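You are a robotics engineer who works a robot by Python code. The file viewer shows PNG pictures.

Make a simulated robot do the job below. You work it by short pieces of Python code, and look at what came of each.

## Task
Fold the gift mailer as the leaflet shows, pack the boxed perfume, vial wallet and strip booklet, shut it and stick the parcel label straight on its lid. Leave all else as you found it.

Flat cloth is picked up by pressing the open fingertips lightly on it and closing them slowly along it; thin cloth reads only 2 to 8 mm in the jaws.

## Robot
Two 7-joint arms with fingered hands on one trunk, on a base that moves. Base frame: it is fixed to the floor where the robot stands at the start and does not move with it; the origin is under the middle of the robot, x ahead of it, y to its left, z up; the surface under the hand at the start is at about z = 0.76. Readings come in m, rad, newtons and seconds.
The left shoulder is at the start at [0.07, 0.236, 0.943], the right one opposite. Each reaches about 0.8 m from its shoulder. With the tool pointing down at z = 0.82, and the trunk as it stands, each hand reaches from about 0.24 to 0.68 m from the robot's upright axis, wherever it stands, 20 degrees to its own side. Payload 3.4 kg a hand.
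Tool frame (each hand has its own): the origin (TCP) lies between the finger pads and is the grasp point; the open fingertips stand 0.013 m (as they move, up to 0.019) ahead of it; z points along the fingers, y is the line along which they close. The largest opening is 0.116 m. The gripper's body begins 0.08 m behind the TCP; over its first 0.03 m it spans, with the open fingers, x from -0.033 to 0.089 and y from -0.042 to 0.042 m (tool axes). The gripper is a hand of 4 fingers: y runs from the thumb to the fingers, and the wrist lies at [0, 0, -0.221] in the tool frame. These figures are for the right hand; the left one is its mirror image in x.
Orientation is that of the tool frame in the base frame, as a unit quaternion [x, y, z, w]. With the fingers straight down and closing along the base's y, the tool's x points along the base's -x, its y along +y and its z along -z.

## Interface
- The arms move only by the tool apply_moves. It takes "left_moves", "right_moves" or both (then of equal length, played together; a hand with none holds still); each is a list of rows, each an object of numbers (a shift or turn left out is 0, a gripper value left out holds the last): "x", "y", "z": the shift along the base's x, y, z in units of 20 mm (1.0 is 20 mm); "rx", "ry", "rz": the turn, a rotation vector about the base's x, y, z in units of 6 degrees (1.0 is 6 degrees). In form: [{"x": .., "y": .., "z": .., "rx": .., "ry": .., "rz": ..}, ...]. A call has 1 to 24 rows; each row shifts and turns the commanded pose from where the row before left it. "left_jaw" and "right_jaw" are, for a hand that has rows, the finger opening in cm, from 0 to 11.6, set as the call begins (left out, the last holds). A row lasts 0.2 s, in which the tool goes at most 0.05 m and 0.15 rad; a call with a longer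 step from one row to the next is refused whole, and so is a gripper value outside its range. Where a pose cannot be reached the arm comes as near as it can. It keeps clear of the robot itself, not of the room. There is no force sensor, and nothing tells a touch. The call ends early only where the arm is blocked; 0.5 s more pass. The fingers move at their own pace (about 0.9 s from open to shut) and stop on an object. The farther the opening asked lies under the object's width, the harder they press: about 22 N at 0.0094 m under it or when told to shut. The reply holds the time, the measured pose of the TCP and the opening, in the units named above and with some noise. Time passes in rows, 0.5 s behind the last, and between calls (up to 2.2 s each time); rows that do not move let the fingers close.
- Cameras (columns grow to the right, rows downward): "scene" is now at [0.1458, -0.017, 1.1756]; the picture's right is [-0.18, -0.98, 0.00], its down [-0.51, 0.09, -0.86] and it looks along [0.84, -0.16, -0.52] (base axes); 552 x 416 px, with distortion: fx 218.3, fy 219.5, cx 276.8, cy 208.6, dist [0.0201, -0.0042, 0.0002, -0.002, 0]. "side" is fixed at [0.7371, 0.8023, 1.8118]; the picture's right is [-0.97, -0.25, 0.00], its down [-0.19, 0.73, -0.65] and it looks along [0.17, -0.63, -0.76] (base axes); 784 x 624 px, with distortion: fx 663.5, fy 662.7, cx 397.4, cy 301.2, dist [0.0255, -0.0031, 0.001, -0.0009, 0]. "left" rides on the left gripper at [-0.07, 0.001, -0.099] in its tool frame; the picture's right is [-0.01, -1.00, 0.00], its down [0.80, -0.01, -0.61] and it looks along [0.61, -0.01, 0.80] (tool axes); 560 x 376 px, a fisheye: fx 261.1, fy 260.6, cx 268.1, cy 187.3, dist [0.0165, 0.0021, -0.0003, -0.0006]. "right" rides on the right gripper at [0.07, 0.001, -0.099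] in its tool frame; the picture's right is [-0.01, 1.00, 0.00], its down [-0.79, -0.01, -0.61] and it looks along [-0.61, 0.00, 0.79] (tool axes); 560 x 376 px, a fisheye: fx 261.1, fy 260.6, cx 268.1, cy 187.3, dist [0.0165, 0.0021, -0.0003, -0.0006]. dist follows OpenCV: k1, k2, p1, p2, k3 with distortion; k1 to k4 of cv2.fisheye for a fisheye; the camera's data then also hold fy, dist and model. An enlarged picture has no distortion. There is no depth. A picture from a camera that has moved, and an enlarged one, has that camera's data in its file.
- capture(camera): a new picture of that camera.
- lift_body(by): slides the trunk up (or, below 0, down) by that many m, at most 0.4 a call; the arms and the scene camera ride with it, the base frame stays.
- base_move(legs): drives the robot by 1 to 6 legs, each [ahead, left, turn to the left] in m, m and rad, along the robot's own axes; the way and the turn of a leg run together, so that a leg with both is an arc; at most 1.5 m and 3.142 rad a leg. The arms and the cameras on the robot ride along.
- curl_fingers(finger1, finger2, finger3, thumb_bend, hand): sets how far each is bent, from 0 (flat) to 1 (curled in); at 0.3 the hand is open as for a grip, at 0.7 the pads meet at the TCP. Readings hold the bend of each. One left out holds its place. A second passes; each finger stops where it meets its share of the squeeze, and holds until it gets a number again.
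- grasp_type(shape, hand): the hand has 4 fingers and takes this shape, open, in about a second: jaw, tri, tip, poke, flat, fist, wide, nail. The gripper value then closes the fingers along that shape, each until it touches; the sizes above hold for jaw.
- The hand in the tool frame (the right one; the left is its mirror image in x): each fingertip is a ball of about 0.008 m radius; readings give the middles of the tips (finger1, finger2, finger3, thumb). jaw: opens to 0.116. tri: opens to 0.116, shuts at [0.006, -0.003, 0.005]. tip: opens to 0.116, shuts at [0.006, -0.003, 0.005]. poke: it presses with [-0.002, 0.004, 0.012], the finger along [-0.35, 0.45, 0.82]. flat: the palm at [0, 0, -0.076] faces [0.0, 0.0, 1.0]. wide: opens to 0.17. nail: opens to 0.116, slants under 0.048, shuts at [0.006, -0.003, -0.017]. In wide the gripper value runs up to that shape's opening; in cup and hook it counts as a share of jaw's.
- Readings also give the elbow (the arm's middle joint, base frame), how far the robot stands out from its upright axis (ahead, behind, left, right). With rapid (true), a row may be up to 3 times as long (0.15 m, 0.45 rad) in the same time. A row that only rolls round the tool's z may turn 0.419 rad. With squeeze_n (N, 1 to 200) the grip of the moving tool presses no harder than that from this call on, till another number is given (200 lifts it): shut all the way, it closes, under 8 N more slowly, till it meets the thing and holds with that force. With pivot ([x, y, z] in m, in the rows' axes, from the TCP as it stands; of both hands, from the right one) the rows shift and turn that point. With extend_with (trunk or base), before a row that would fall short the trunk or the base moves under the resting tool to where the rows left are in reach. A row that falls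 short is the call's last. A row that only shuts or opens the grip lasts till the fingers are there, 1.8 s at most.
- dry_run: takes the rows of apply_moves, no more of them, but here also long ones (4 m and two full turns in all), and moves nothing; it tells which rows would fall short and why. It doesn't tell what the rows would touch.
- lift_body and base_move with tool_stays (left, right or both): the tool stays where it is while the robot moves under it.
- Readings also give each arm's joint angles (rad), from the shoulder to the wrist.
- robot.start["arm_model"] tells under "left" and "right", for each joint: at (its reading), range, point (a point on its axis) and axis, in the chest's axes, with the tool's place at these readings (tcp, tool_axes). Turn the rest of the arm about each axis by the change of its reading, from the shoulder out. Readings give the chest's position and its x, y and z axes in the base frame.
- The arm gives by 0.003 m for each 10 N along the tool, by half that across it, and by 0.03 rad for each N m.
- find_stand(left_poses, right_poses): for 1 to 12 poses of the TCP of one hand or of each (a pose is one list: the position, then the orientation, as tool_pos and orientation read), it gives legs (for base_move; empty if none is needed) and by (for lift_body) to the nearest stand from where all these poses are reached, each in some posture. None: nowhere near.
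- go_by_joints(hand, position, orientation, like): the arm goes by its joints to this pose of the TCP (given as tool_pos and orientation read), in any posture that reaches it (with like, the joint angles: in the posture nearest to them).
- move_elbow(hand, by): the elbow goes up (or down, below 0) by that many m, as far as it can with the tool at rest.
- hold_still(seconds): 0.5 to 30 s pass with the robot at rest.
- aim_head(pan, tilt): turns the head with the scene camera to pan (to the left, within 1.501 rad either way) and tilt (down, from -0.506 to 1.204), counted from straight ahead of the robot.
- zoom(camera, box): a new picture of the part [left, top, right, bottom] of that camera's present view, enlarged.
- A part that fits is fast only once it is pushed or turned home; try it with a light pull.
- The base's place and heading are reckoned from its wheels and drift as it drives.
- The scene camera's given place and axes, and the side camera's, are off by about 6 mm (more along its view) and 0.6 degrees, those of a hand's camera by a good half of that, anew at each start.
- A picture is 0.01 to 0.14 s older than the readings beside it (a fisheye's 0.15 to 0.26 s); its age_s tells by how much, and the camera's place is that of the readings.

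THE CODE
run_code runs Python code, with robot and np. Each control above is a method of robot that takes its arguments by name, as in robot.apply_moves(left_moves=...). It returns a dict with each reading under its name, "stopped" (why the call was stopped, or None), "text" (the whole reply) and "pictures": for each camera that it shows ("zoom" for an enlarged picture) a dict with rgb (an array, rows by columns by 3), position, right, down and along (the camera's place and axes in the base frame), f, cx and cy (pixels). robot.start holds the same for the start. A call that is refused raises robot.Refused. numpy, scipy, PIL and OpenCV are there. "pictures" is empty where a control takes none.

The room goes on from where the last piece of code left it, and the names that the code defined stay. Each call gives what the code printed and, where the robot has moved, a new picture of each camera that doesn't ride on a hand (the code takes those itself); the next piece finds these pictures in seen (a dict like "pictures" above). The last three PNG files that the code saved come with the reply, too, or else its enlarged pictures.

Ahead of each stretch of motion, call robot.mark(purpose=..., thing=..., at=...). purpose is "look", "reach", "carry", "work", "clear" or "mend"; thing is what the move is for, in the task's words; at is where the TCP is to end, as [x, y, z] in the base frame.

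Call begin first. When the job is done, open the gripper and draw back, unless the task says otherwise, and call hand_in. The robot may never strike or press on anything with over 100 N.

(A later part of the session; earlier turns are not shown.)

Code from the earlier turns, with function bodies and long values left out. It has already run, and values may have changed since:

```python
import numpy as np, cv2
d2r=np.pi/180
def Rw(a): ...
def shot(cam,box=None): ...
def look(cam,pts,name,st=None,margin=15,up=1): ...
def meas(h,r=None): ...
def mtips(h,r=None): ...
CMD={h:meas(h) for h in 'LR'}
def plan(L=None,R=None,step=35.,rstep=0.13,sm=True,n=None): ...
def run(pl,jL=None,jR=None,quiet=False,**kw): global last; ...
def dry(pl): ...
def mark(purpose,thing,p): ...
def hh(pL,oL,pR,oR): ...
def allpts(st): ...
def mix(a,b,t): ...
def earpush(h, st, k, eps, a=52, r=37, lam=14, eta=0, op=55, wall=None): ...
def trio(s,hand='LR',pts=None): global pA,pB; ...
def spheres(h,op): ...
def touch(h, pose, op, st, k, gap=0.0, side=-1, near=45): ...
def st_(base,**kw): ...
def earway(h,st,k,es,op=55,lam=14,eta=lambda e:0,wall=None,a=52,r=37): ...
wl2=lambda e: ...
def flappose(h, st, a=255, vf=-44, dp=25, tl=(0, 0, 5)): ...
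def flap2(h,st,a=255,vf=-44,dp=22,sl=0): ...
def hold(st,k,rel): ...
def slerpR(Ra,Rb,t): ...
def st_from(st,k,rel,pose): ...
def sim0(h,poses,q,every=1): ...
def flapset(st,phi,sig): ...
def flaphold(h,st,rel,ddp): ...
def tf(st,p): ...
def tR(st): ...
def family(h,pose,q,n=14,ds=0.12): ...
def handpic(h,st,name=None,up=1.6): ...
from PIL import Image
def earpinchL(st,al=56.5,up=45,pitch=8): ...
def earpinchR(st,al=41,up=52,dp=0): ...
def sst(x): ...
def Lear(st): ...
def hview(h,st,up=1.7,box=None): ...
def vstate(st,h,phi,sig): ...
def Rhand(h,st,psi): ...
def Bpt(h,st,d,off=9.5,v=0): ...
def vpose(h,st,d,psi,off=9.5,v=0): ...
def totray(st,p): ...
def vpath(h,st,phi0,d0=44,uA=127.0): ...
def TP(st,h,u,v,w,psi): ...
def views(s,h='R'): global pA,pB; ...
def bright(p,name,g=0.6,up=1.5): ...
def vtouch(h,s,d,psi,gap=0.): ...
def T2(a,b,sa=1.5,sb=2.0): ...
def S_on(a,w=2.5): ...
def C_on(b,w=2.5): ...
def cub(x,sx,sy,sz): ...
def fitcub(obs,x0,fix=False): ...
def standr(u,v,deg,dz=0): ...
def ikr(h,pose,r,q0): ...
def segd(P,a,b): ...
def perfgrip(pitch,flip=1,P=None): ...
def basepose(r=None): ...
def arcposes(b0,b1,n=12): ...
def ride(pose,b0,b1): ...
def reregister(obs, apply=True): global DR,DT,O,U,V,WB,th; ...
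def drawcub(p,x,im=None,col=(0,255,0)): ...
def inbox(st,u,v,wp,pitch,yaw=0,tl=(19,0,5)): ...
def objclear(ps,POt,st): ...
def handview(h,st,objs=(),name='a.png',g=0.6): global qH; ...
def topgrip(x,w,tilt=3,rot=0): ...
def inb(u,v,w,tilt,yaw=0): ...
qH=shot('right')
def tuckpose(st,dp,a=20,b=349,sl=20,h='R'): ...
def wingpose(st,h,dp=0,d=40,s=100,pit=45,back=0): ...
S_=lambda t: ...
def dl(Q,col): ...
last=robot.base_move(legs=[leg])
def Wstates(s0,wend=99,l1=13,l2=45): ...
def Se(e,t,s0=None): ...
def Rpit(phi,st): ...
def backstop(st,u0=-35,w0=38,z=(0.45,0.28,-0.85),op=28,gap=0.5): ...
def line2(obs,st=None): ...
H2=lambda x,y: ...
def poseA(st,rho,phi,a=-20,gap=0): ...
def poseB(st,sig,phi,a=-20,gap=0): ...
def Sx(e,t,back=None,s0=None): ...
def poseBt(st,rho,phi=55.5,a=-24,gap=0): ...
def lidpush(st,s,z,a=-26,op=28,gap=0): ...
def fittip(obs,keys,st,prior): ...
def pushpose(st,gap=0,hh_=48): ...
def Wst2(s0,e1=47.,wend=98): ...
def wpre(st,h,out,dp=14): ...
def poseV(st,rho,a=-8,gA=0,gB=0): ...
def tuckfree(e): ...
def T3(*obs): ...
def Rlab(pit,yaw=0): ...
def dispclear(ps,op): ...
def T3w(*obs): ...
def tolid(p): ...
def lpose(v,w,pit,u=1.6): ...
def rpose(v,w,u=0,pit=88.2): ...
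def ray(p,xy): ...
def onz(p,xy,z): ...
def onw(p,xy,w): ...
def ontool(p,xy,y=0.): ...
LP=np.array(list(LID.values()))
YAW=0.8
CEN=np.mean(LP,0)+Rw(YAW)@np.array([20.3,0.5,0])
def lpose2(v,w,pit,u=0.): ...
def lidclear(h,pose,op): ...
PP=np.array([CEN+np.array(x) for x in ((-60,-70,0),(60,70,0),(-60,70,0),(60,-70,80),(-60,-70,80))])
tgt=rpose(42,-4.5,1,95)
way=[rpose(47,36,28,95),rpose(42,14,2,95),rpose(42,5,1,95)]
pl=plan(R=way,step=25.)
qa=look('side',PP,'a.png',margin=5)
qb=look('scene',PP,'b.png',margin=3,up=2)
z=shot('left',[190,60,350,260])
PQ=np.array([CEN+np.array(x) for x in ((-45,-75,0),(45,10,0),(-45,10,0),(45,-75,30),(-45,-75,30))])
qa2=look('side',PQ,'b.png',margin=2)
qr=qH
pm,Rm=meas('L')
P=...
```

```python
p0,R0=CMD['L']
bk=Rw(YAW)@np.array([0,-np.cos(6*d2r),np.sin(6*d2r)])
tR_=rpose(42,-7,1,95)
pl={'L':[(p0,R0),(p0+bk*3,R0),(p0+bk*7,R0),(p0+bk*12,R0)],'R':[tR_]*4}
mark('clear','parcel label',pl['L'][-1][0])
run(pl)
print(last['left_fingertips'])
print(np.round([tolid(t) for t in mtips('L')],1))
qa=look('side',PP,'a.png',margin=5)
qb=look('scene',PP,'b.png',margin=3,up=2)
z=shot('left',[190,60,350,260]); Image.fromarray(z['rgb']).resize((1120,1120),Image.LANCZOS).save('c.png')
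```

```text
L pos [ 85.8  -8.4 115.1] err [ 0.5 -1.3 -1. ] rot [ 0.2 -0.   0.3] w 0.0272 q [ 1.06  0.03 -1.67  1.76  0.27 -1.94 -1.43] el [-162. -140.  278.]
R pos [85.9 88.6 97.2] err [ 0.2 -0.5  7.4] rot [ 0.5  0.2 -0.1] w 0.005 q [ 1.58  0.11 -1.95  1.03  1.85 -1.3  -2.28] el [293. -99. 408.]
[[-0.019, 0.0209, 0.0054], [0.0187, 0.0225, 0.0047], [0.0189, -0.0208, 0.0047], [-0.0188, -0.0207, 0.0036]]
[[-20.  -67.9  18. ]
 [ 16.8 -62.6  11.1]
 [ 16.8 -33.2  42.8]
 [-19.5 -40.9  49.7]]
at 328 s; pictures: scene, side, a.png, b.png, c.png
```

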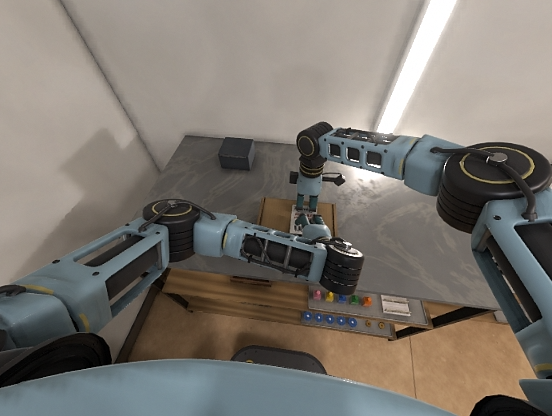

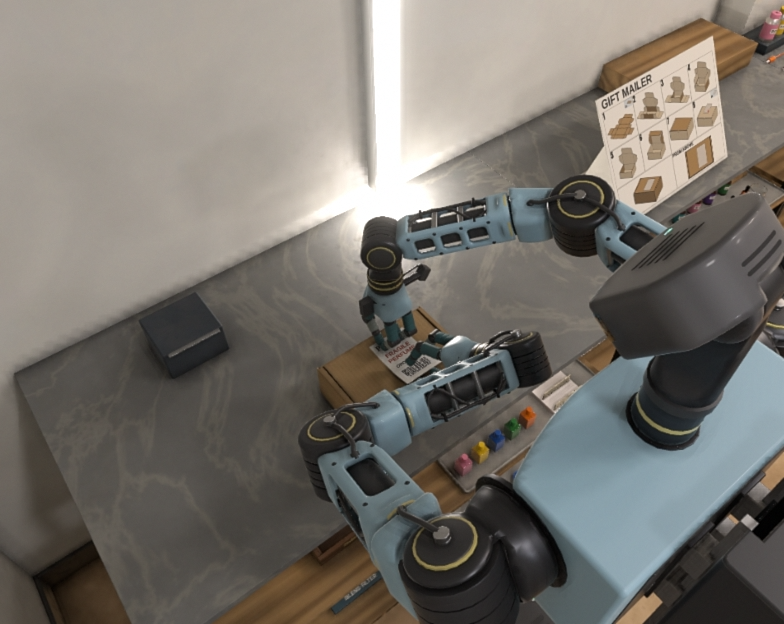

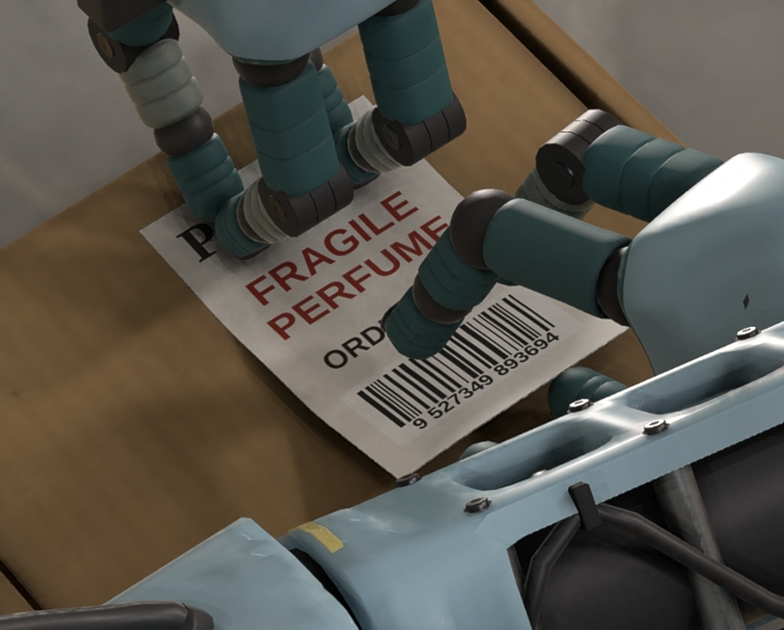

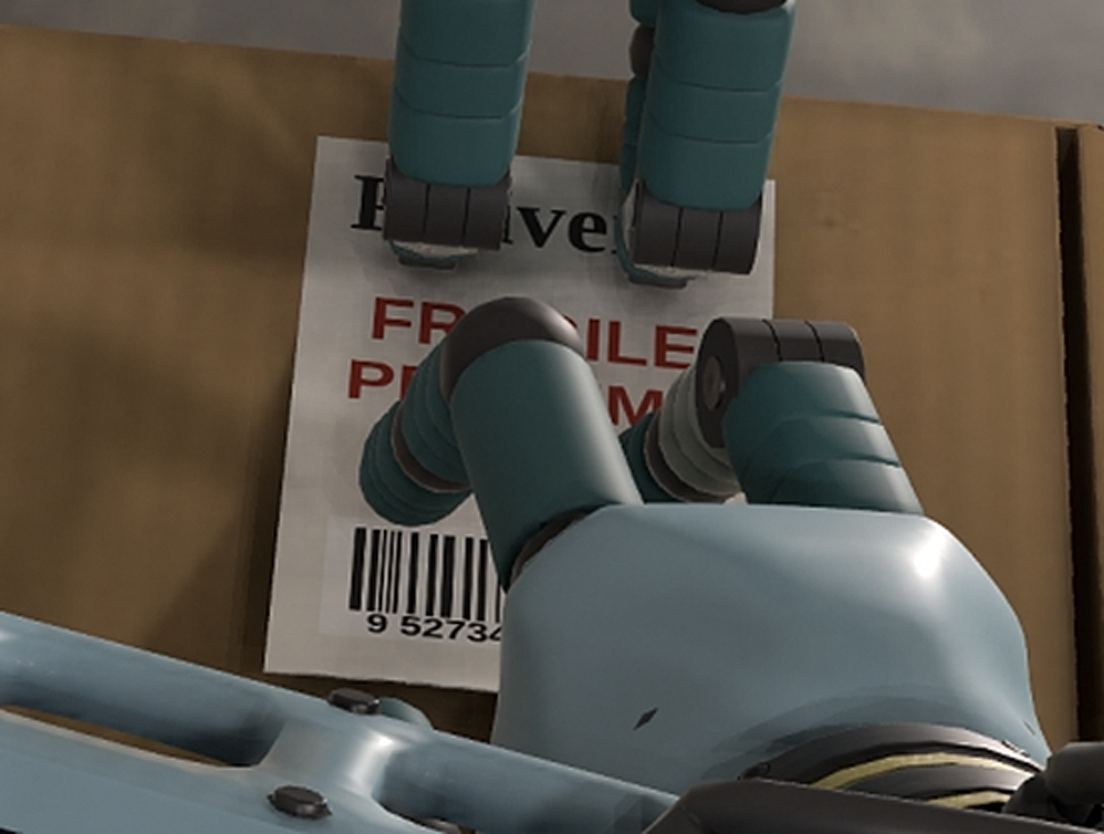

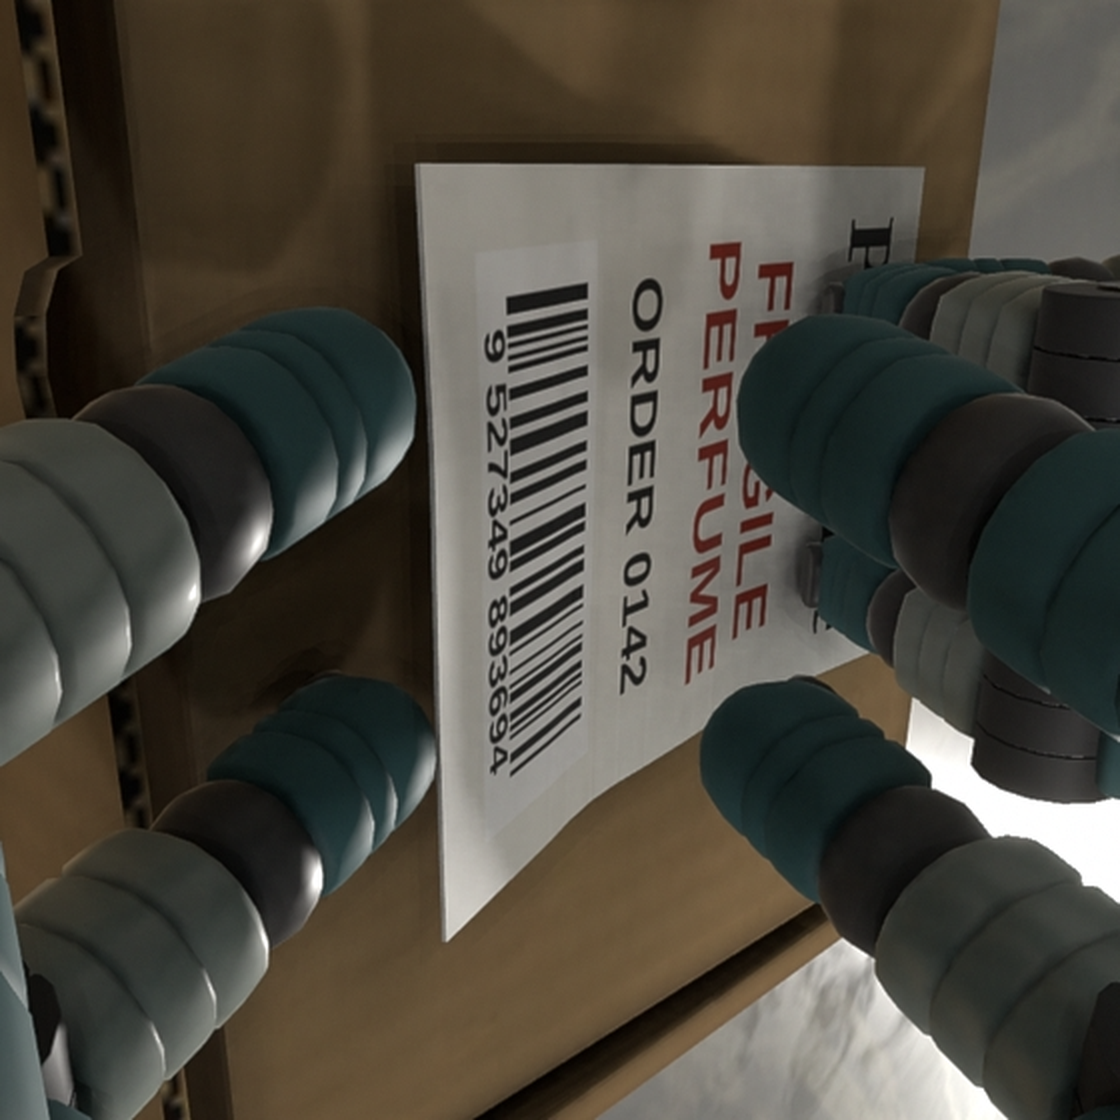

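```python
p0,R0=CMD['L']
V=lambda u,v,w: Rw(YAW)@np.array([u,v,w],float)
Lp=[(p0+V(0,-6,1.2),R0),(p0+V(0,-13,4.5),R0),(p0+V(-1,-21,12),R0),(p0+V(-6,-28,24),slerpR(R0,Rlab(60,YAW),0.1)),(p0+V(-18,-32,38),slerpR(R0,Rlab(60,YAW),0.25))]
Rp=[CMD['R']]*3+[rpose(41,3,1,94.5),rpose(38,14,0,93)]
pl={'L':Lp,'R':Rp}
print([lidclear('L',P,27) for P in Lp])
d=dry(pl); assert 'every row' in d['text']
mark('clear','parcel label',Lp[-1][0])
run(pl)
qa=look('side',PP,'a.png',margin=5)
qb=look('scene',PP,'b.png',margin=3,up=2)
handview('L',None,name='c.png')
```

```text
[(6.2, 'tip', array([ 18., -75.,  16.])), (9.5, 'tip', array([ 18., -82.,  20.])), (15.3, 'nail', array([ 14., -76.,  20.])), (27.7, 'nail', array([  9., -84.,  33.])), (42.7, 'nail', array([ -2., -90.,  47.]))]
dry 5 every row is in reach
left fingertips at the last pose, as now bent (base frame): [[0.852, 0.211, 0.894], [0.833, 0.179, 0.889], [0.858, 0.16, 0.918], [0.876, 0.193, 0.923]]
right fingertips at the last pose, as now bent (base frame): [[0.922, 0.087, 0.864], [0.944, 0.117, 0.864], [0.955, 0.109, 0.866], [0.933, 0.078, 0.866]]
L pos [ 67.8 -40.2 153.8] err [ 0.  -0.9 -0.3] rot [ 0.1  0.3 -0. ] w 0.0272 q [ 1.19  0.12 -1.66  2.01  0.48 -2.01 -1.34] el [-184. -121.  310.]
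R pos [ 84.8  83.6 112.2] err [ 0.  -0.9  1.4] rot [-0.   0.4 -0.1] w 0.0054 q [ 1.63  0.16 -1.95  1.15  1.83 -1.29 -2.22] el [ 307. -100.  420.]
at 330 s; pictures: scene, side, a.png, b.png, c.png
```

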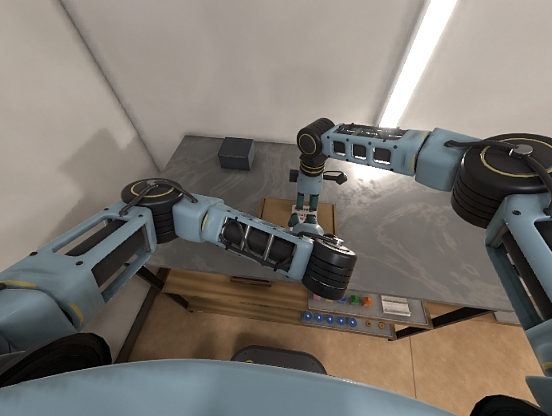

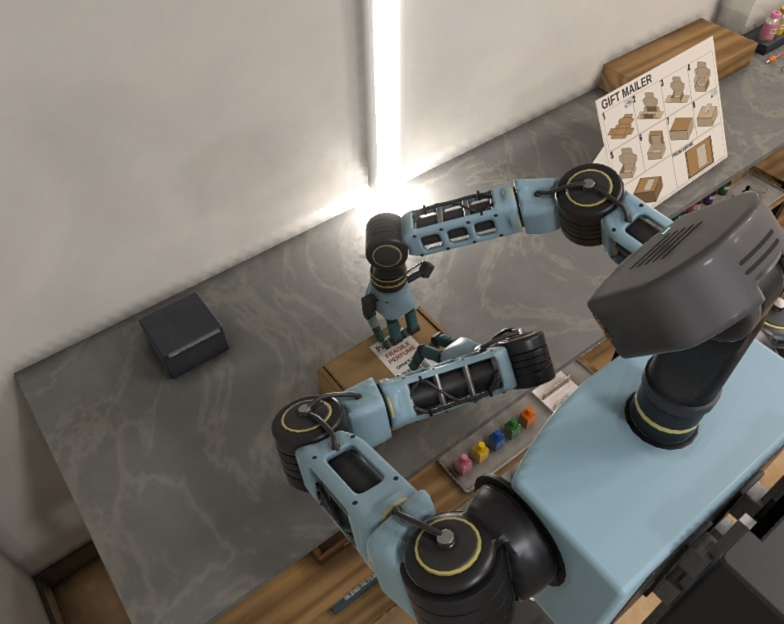

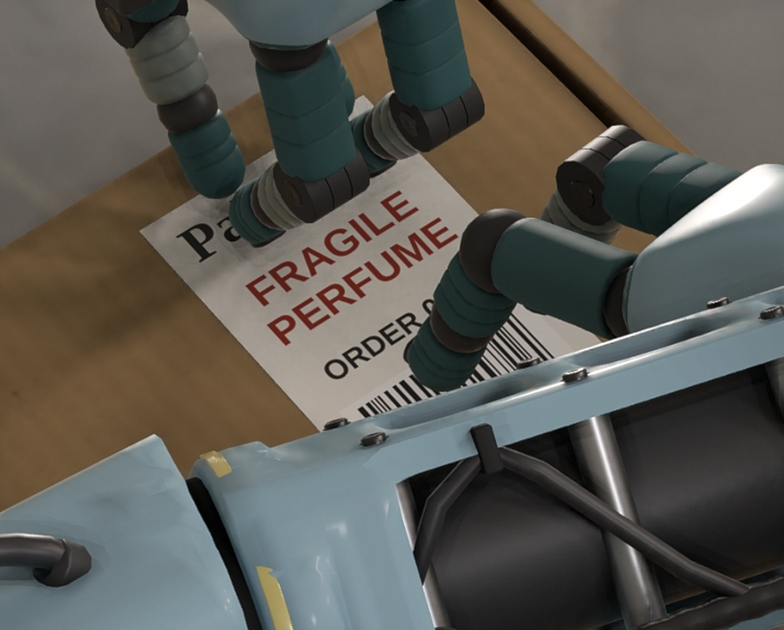

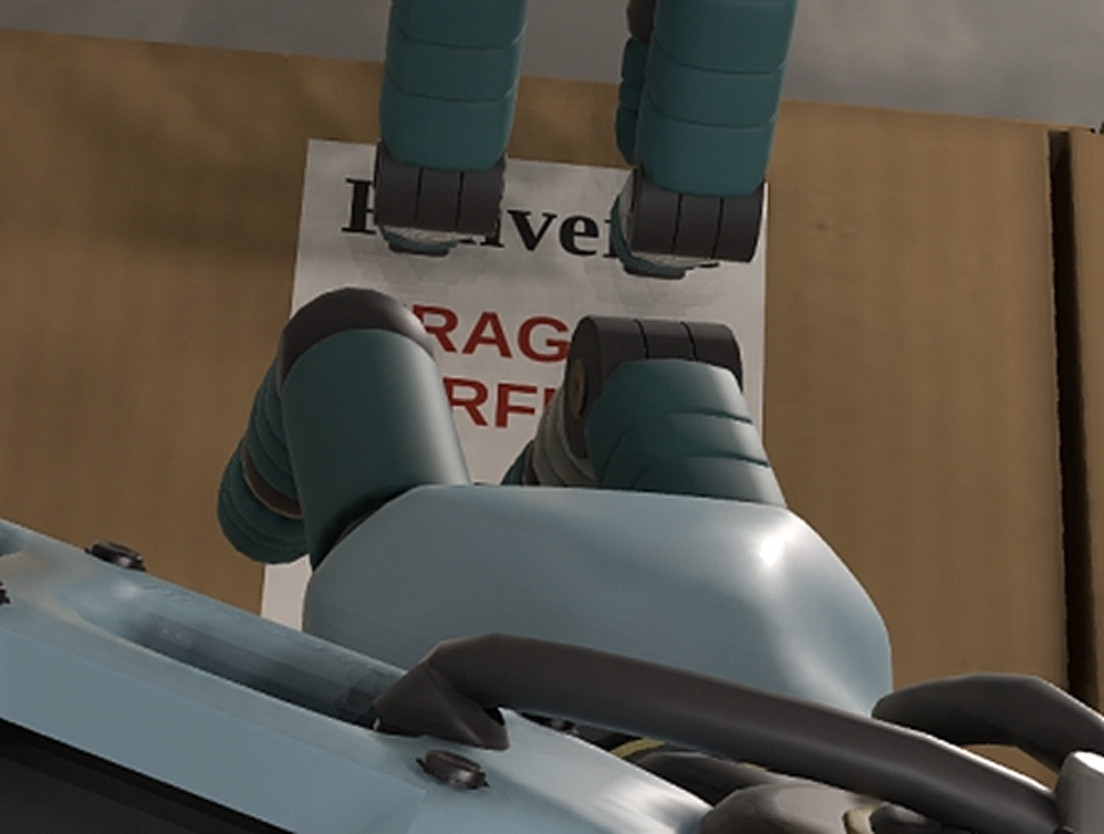

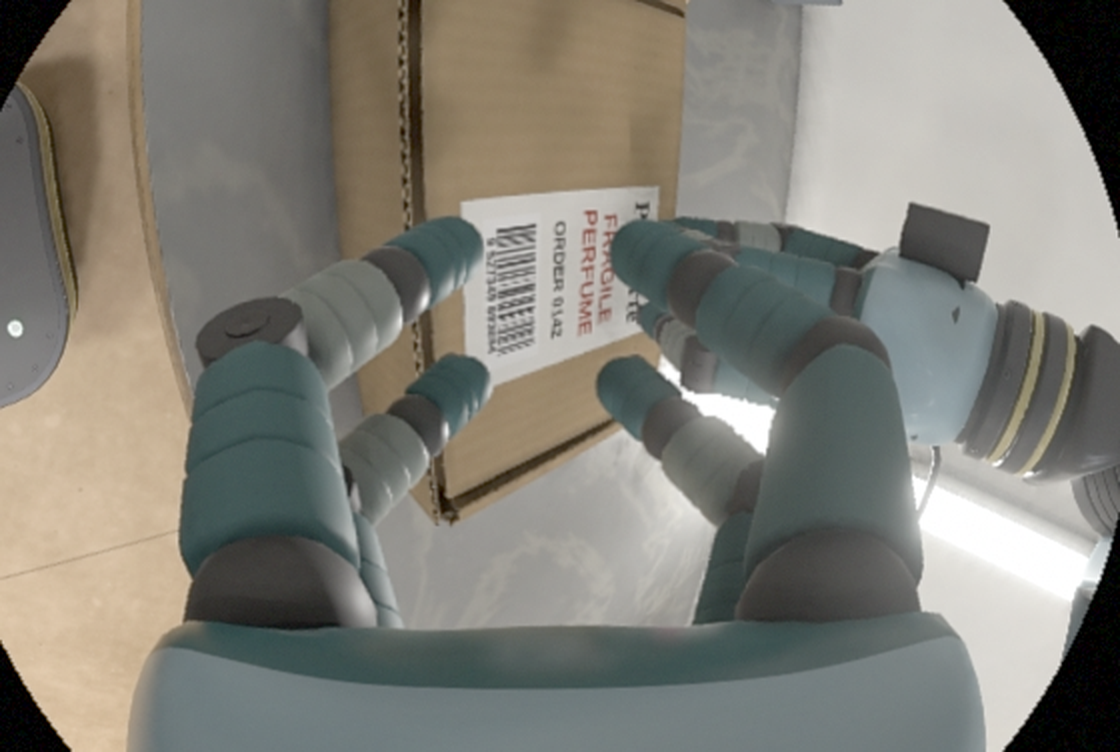

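```python
P4=(np.array([-130,0,205.]),Rlab(68,YAW-10))
plL=plan(L=[(np.array([10,-36,180.]),Rlab(56,YAW-2)),P4],step=32.)['L']
def dab(u,v):
    s=0.033*v
    return [rpose(v,s+9,u),rpose(v,s+1.5,u),rpose(v,s-6.5,u),rpose(v,s-6.5,u),rpose(v,s-6.5,u),rpose(v,s+8,u)]
plR=[rpose(30,16,5,91),rpose(22,15,11,89)]+dab(13.5,17)+dab(-11.5,17)
plL=plL+[plL[-1]]*(len(plR)-len(plL))
pl={'L':plL,'R':plR}
print([hh(a,60,b,23)[0] for a,b in zip(plL,plR)],[lidclear('L',a,60)[0] for a in [CMD['L']]+plL[:3]])
d=dry(pl); assert 'every row' in d['text']
assert min(hh(a,60,b,23)[0] for a,b in zip(plL,plR))>10
mark('work','parcel label',plR[-2][0])
run(pl,jL=6.0,jR=2.3)
qa=look('side',LP,'a.png',margin=20)
qb=look('scene',LP,'b.png',margin=10,up=2)
```

```text
[30.0, 38.5, 52.9, 71.3, 94.7, 119.8, 146.1, 145.9, 121.1, 121.1, 121.3, 121.3, 121.3, 121.1] [35.5, 49.6, 61.1, 68.5]
dry 14 every row is in reach
left fingertips at the last pose, as now bent (base frame): [[1.005, 0.346, 0.948], [0.978, 0.319, 0.948], [1.005, 0.291, 0.964], [1.032, 0.317, 0.965]]
right fingertips at the last pose, as now bent (base frame): [[0.909, 0.11, 0.858], [0.932, 0.141, 0.857], [0.947, 0.129, 0.859], [0.925, 0.098, 0.859]]
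L pos [-131.1   -1.   204.7] err [-1.1 -1.  -0.3] rot [ 0.3  0.1 -0. ] w 0.0602 q [ 1.3   1.09 -1.3   2.29  1.16 -1.46 -2.13] el [-412. -229.  381.]
R pos [ 70.8  61.3 105.9] err [-2.8 -0.7  0.5] rot [0.1 0.3 0. ] w 0.0233 q [ 1.67  0.2  -1.98  1.36  1.72 -1.19 -2.03] el [ 316. -101.  432.]
at 334 s; pictures: scene, side, a.png, b.png
```

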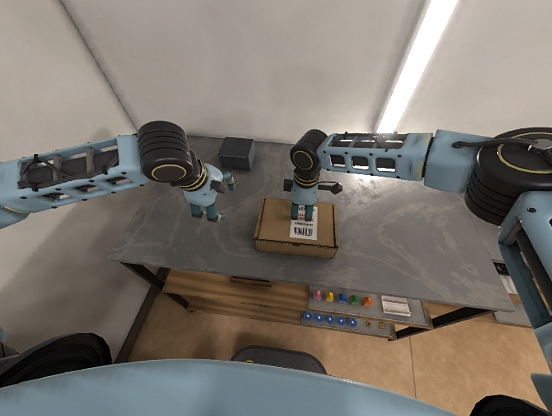

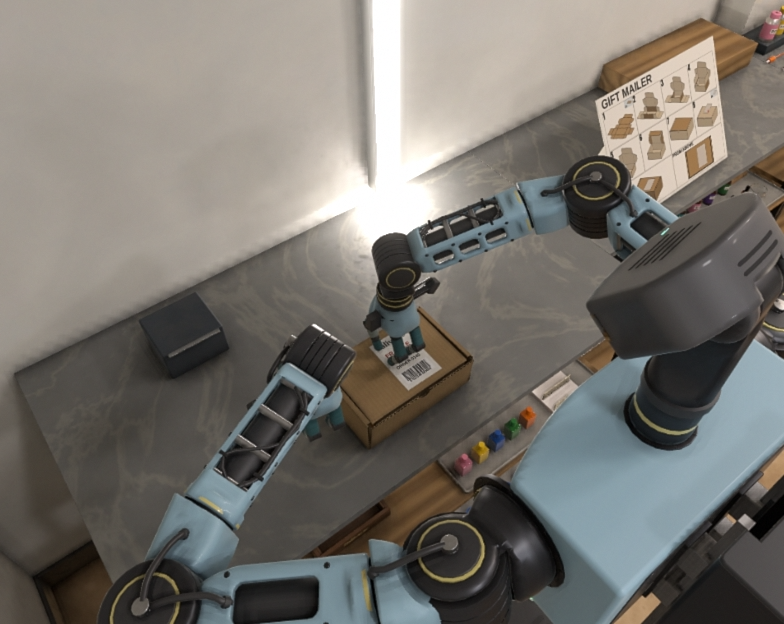

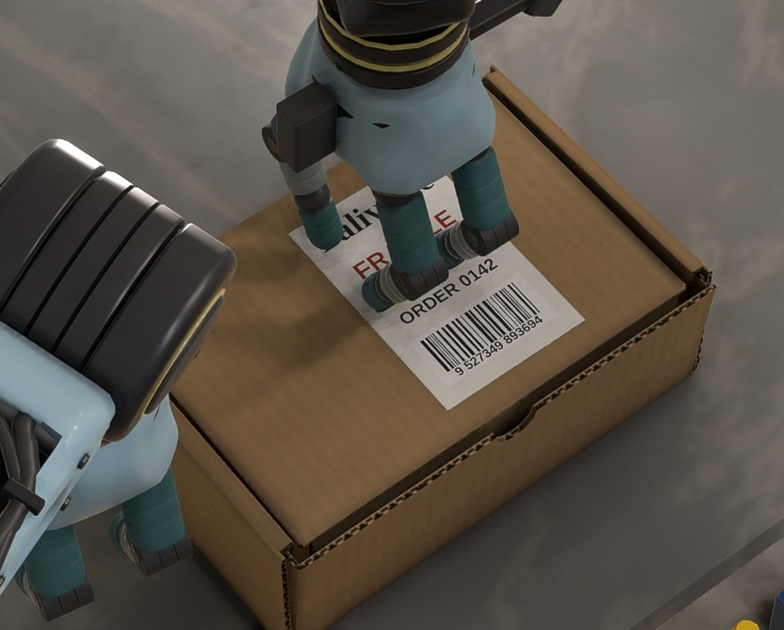

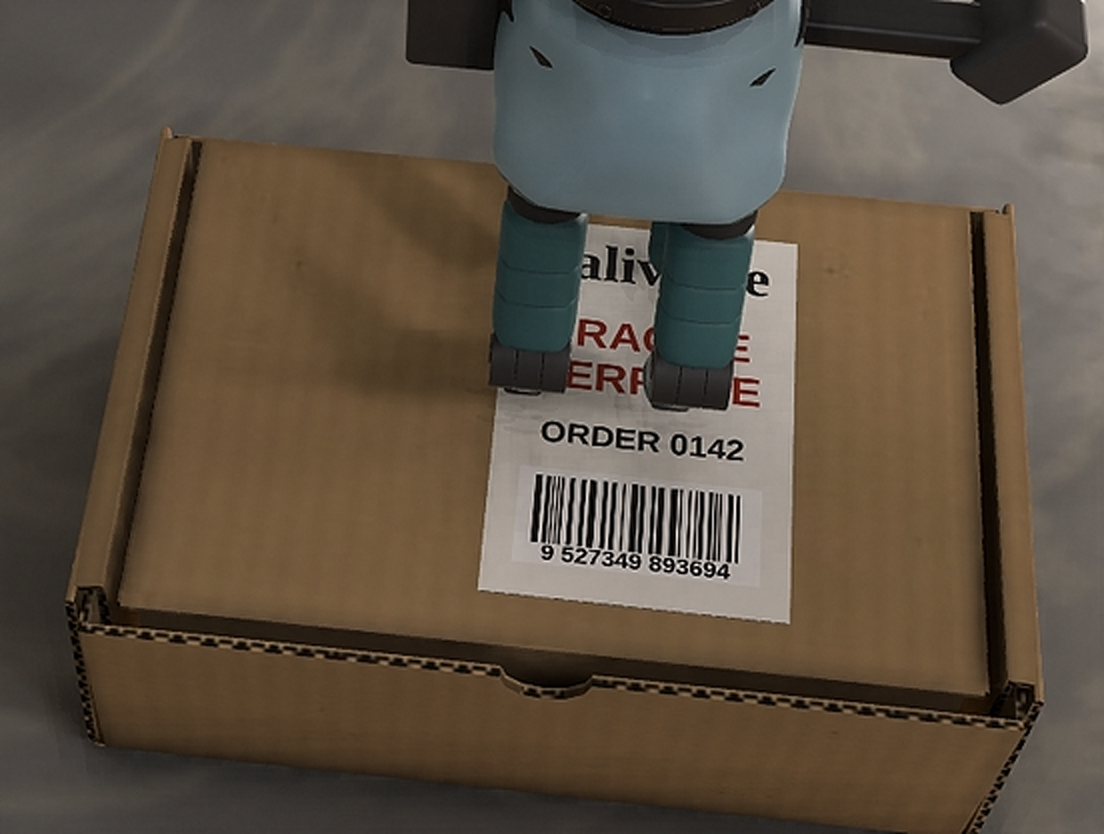

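```python
plR=[rpose(2,11,-10.5)]+dab(-10.5,-21)+dab(13.5,-21)[:-2]
pl={'R':plR}
d=dry(pl); assert 'every row' in d['text']
mark('work','parcel label',plR[-1][0])
run(pl)
print(np.round([tolid(t) for t in mtips('R')],1))
qa=look('side',LP,'a.png',margin=20)
qb=look('scene',LP,'b.png',margin=10,up=2)
handview('R',None,name='c.png')
```

```text
dry 11 every row is in reach
right fingertips at the last pose, as now bent (base frame): [[0.856, 0.119, 0.842], [0.88, 0.149, 0.841], [0.911, 0.125, 0.842], [0.888, 0.096, 0.842]]
R pos [98.8 23.7 96. ] err [-0.3 -0.7  6.4] rot [0.3 0.1 0. ] w 0.0236 q [ 1.71  0.32 -2.04  1.6   1.66 -1.13 -1.92] el [ 354. -103.  439.]
[[ 32.3 -41.    8.8]
 [ -5.8 -40.8   9.9]
 [ -5.9  -2.3  10.5]
 [ 31.5  -2.   10.6]]
at 336 s; pictures: scene, side, a.png, b.png, c.png
```

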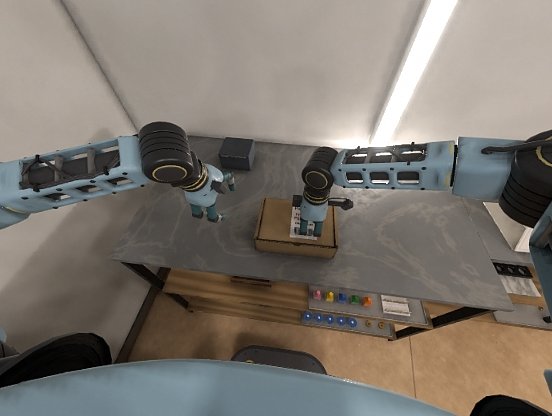

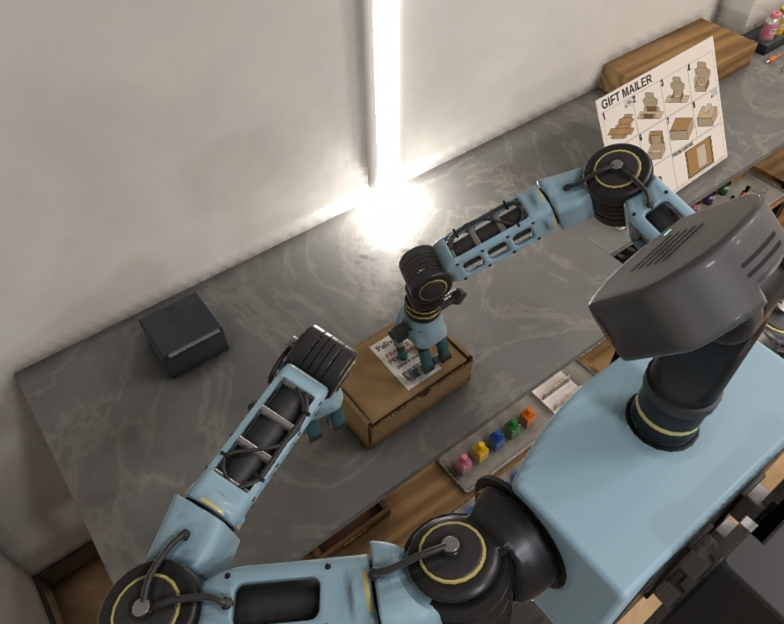

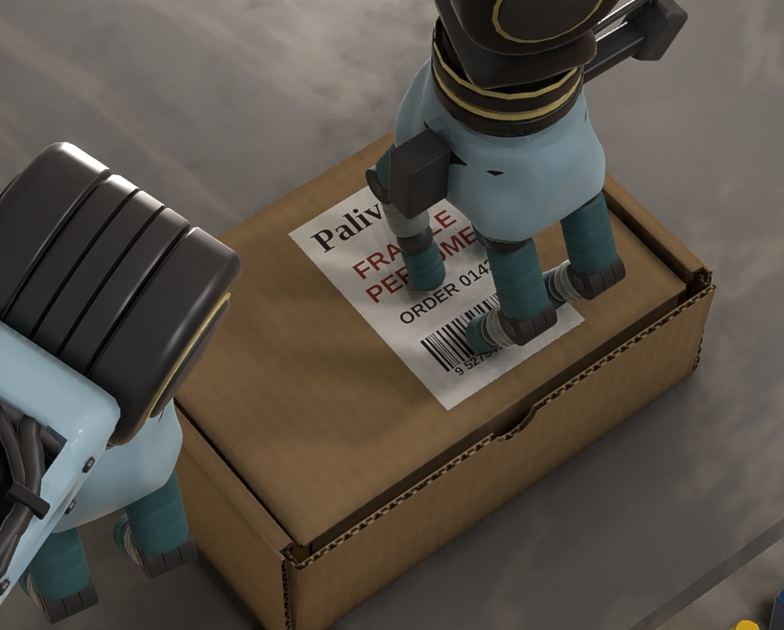

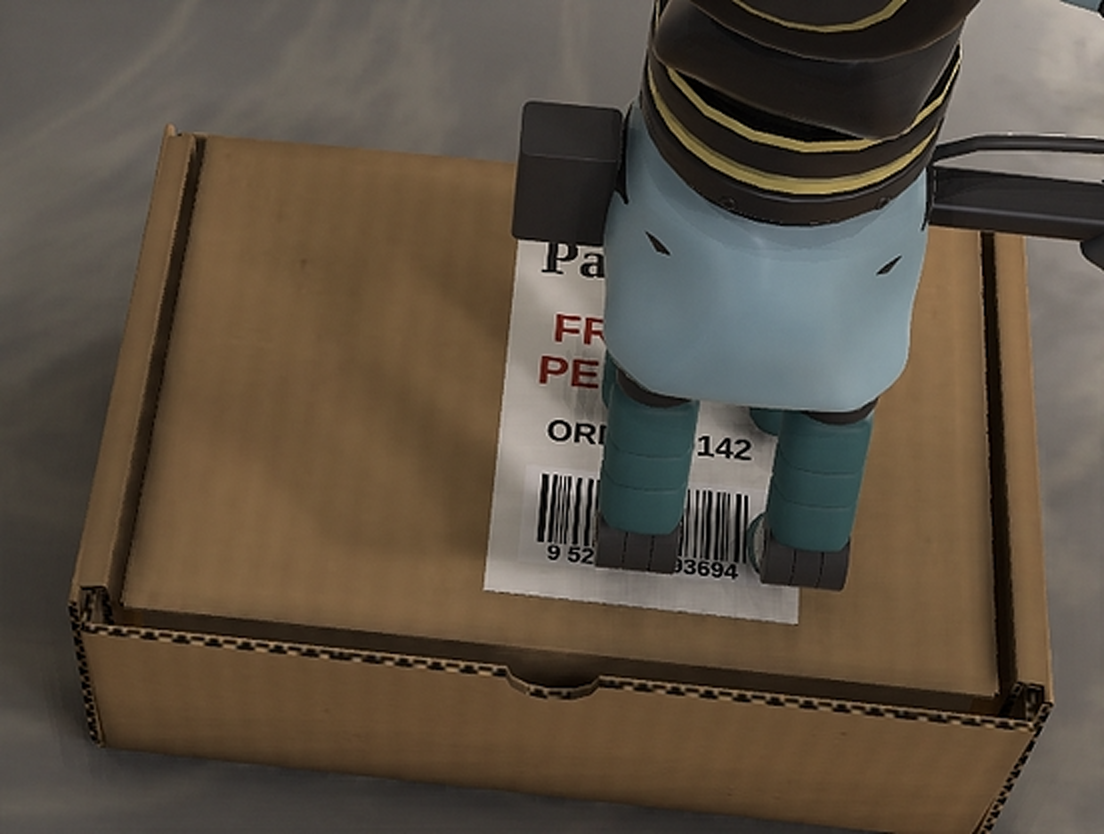

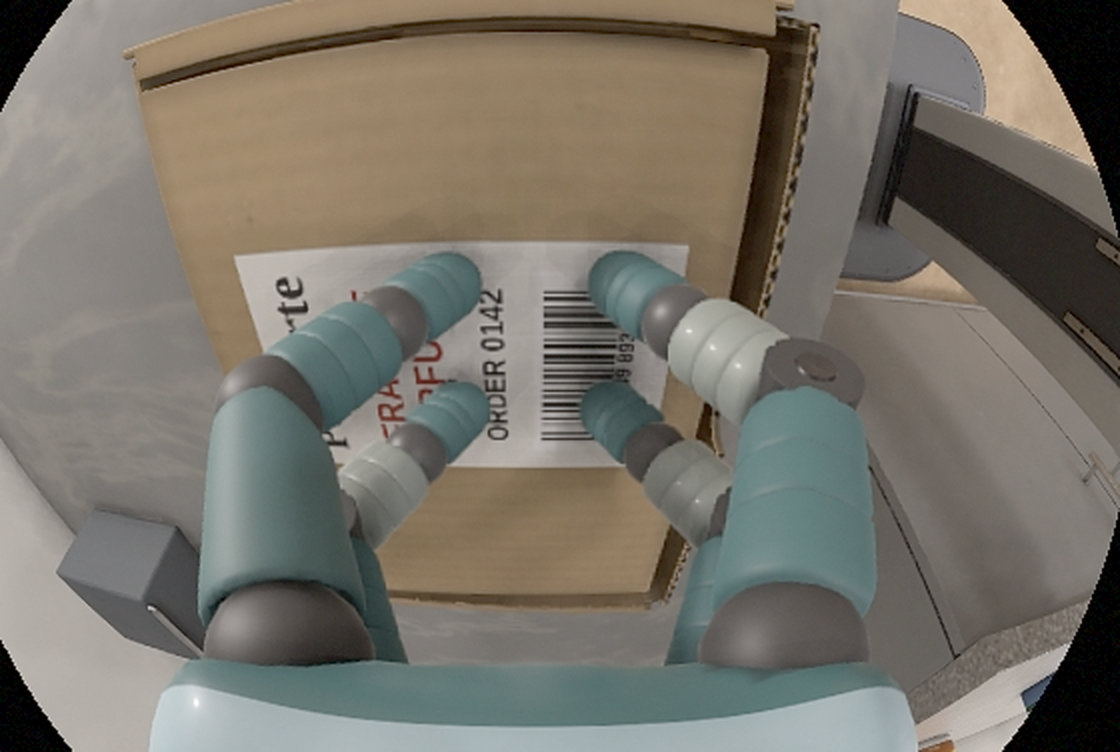

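```python
END=(np.array([265,10,215.]),Rw(-6)@rpose(0,0,0,80)[1])
mark('clear','parcel label',END[0])
run({'R':[rpose(-21,6,13.5),rpose(-21,28,17)]},quiet=True)
pl=plan(R=[(np.array([150,22,175.]),slerpR(CMD['R'][1],END[1],0.4)),END],step=40.)
d=dry(pl); assert 'every row' in d['text']
run(pl,jR=6.0)
qa=look('side',LP,'a.png',margin=25)
qb=look('scene',LP,'b.png',margin=15,up=2)
handview('R',None,name='c.png')
```

```text
dry 5 every row is in reach
right fingertips at the last pose, as now bent (base frame): [[0.744, -0.001, 0.964], [0.77, 0.026, 0.964], [0.798, 0.0, 0.971], [0.773, -0.027, 0.971]]
R pos [264.   10.6 215.4] err [-1.   0.6  0.4] rot [-0.   0.7 -0.1] w 0.0594 q [ 2.08  0.96 -2.08  2.07  1.62 -1.28 -1.99] el [ 502. -214.  490.]
at 339 s; pictures: scene, side, a.png, b.png, c.png
```

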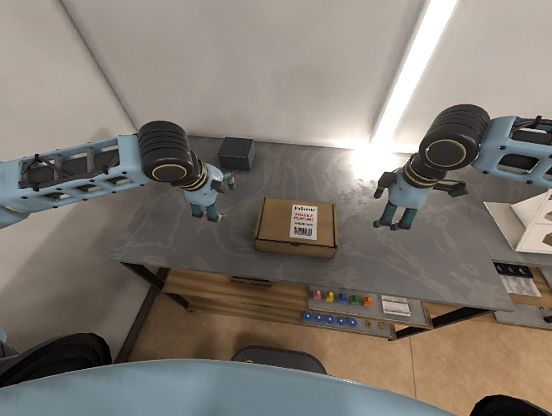

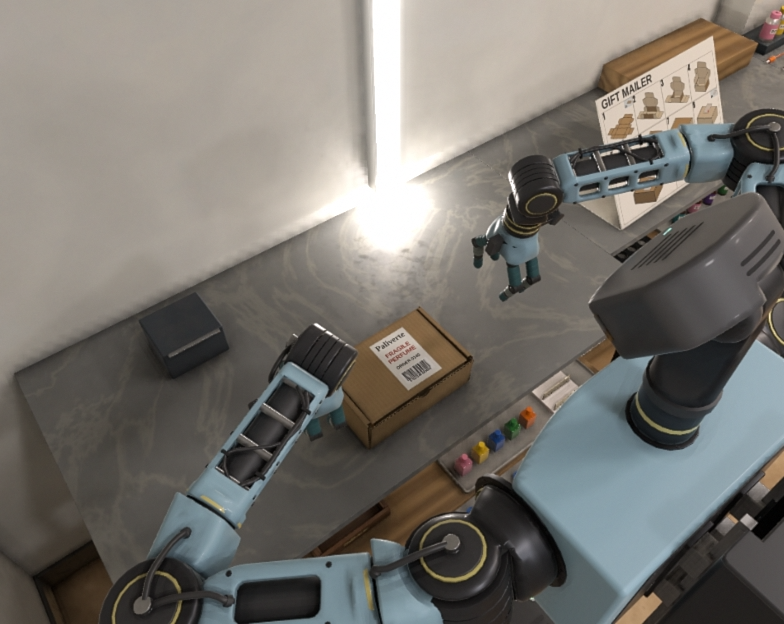

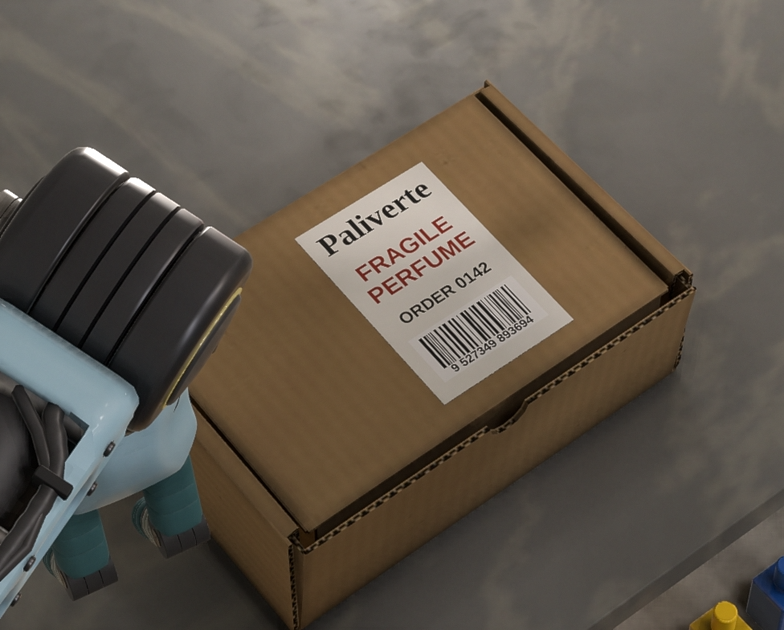

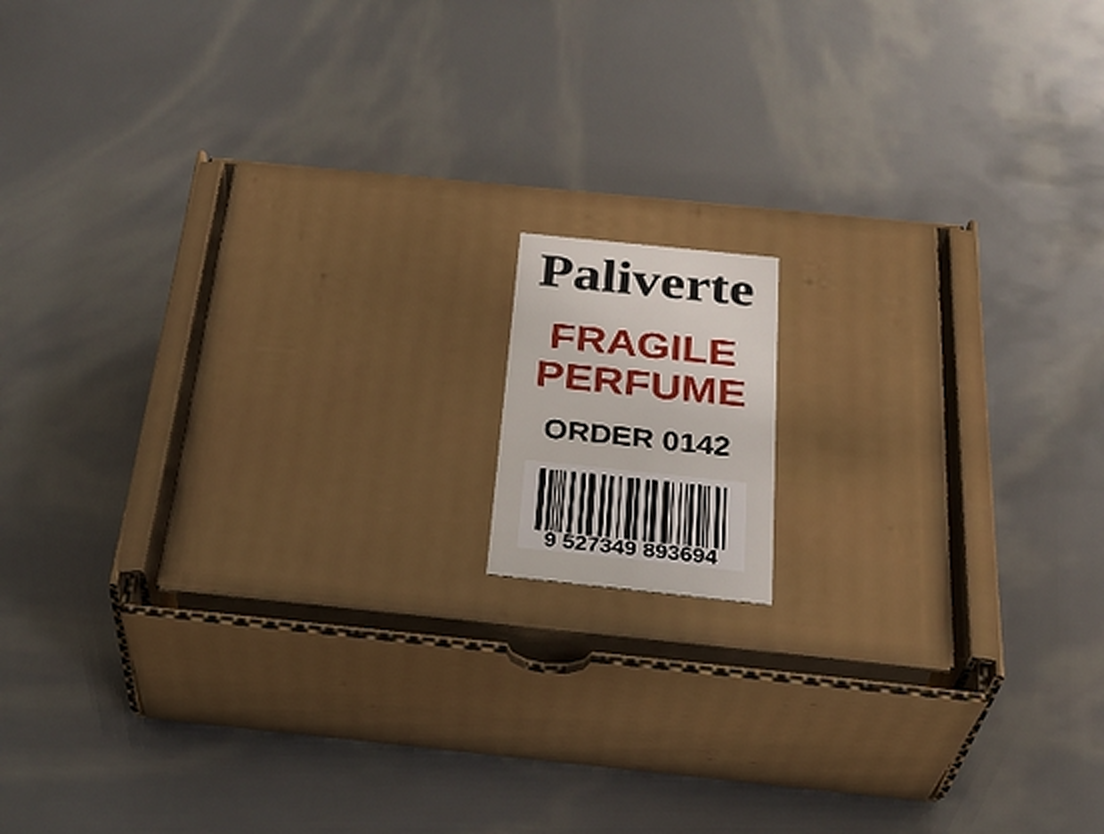

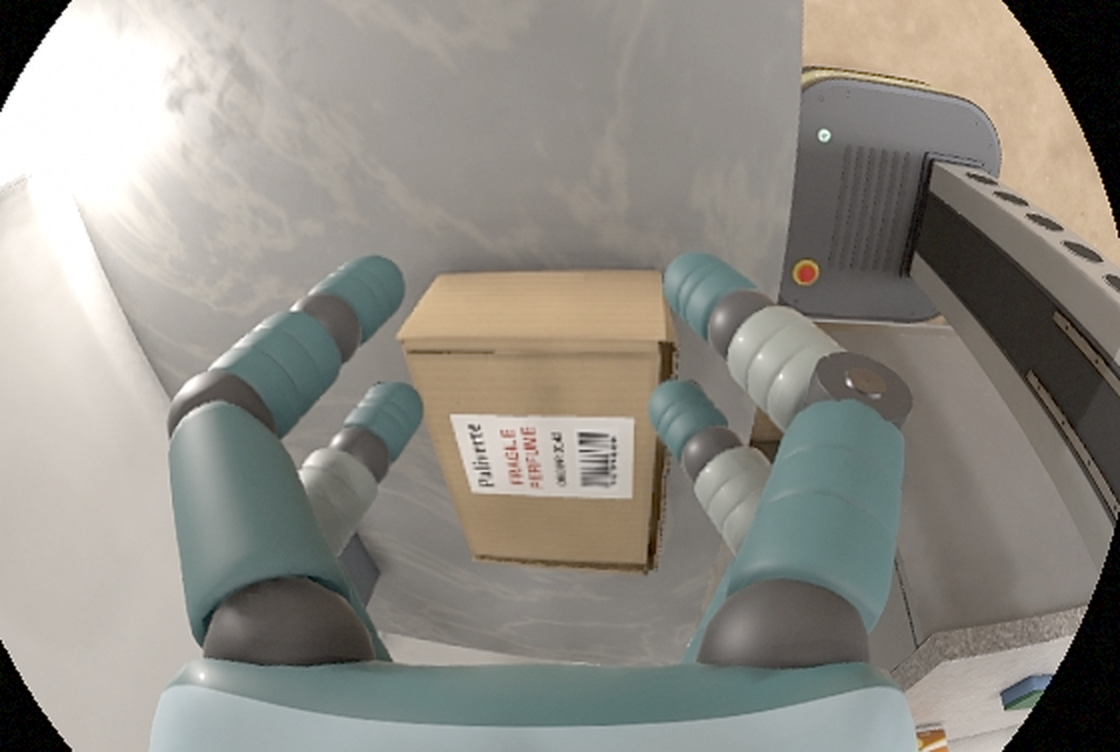

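```python
lid=np.float32([(235,164),(937,227),(951,669),(159,585)]); W_,D_=211.,145.
Hm=cv2.getPerspectiveTransform(lid,np.float32([(-W_/2,D_/2),(W_/2,D_/2),(W_/2,-D_/2),(-W_/2,-D_/2)]))
lb=cv2.perspectiveTransform(np.float32([[(521,232),(779,258),(772,605),(486,572)]]),Hm)[0]
print(np.round(lb,1),'centre',lb.mean(0))
a=(lb[0]+lb[1]-lb[2]-lb[3])/2; print('skew deg',np.degrees(np.arctan2(a[0],a[1])))
for nm,a_,b_ in (('FL',(295,238),(521,232)),('FR',(422,162),(779,258)),('NR',(573,319),(772,605)),('NL',(445,405),(486,572))):
    x,r=T3w((qa,a_),(qb,b_)); print(nm,np.round(tolid(x),1),r)
s0=robot.start['pictures']['side']['rgb']; s1=shot('side')['rgb']
Image.fromarray(np.hstack([s0,s1])).save('a.png')
handview('L',None,name='b.png')
```

```text
[[-17.   56.7]
 [ 59.2  55.8]
 [ 58.7 -59.2]
 [-18.  -58.2]] centre [20.7086 -1.2141]
skew deg 0.36487344
FL [-37.2  55.2   3. ] [0.0003, 0.0003]
FR [39.1 54.9  2.2] [0.0002, 0.0002]
NR [ 38.2 -59.4  -1.2] [0.0005, 0.0005]
NL [-38.4 -59.8   0.4] [0.0002, 0.0002]
at 339 s; pictures: a.png, b.png
```

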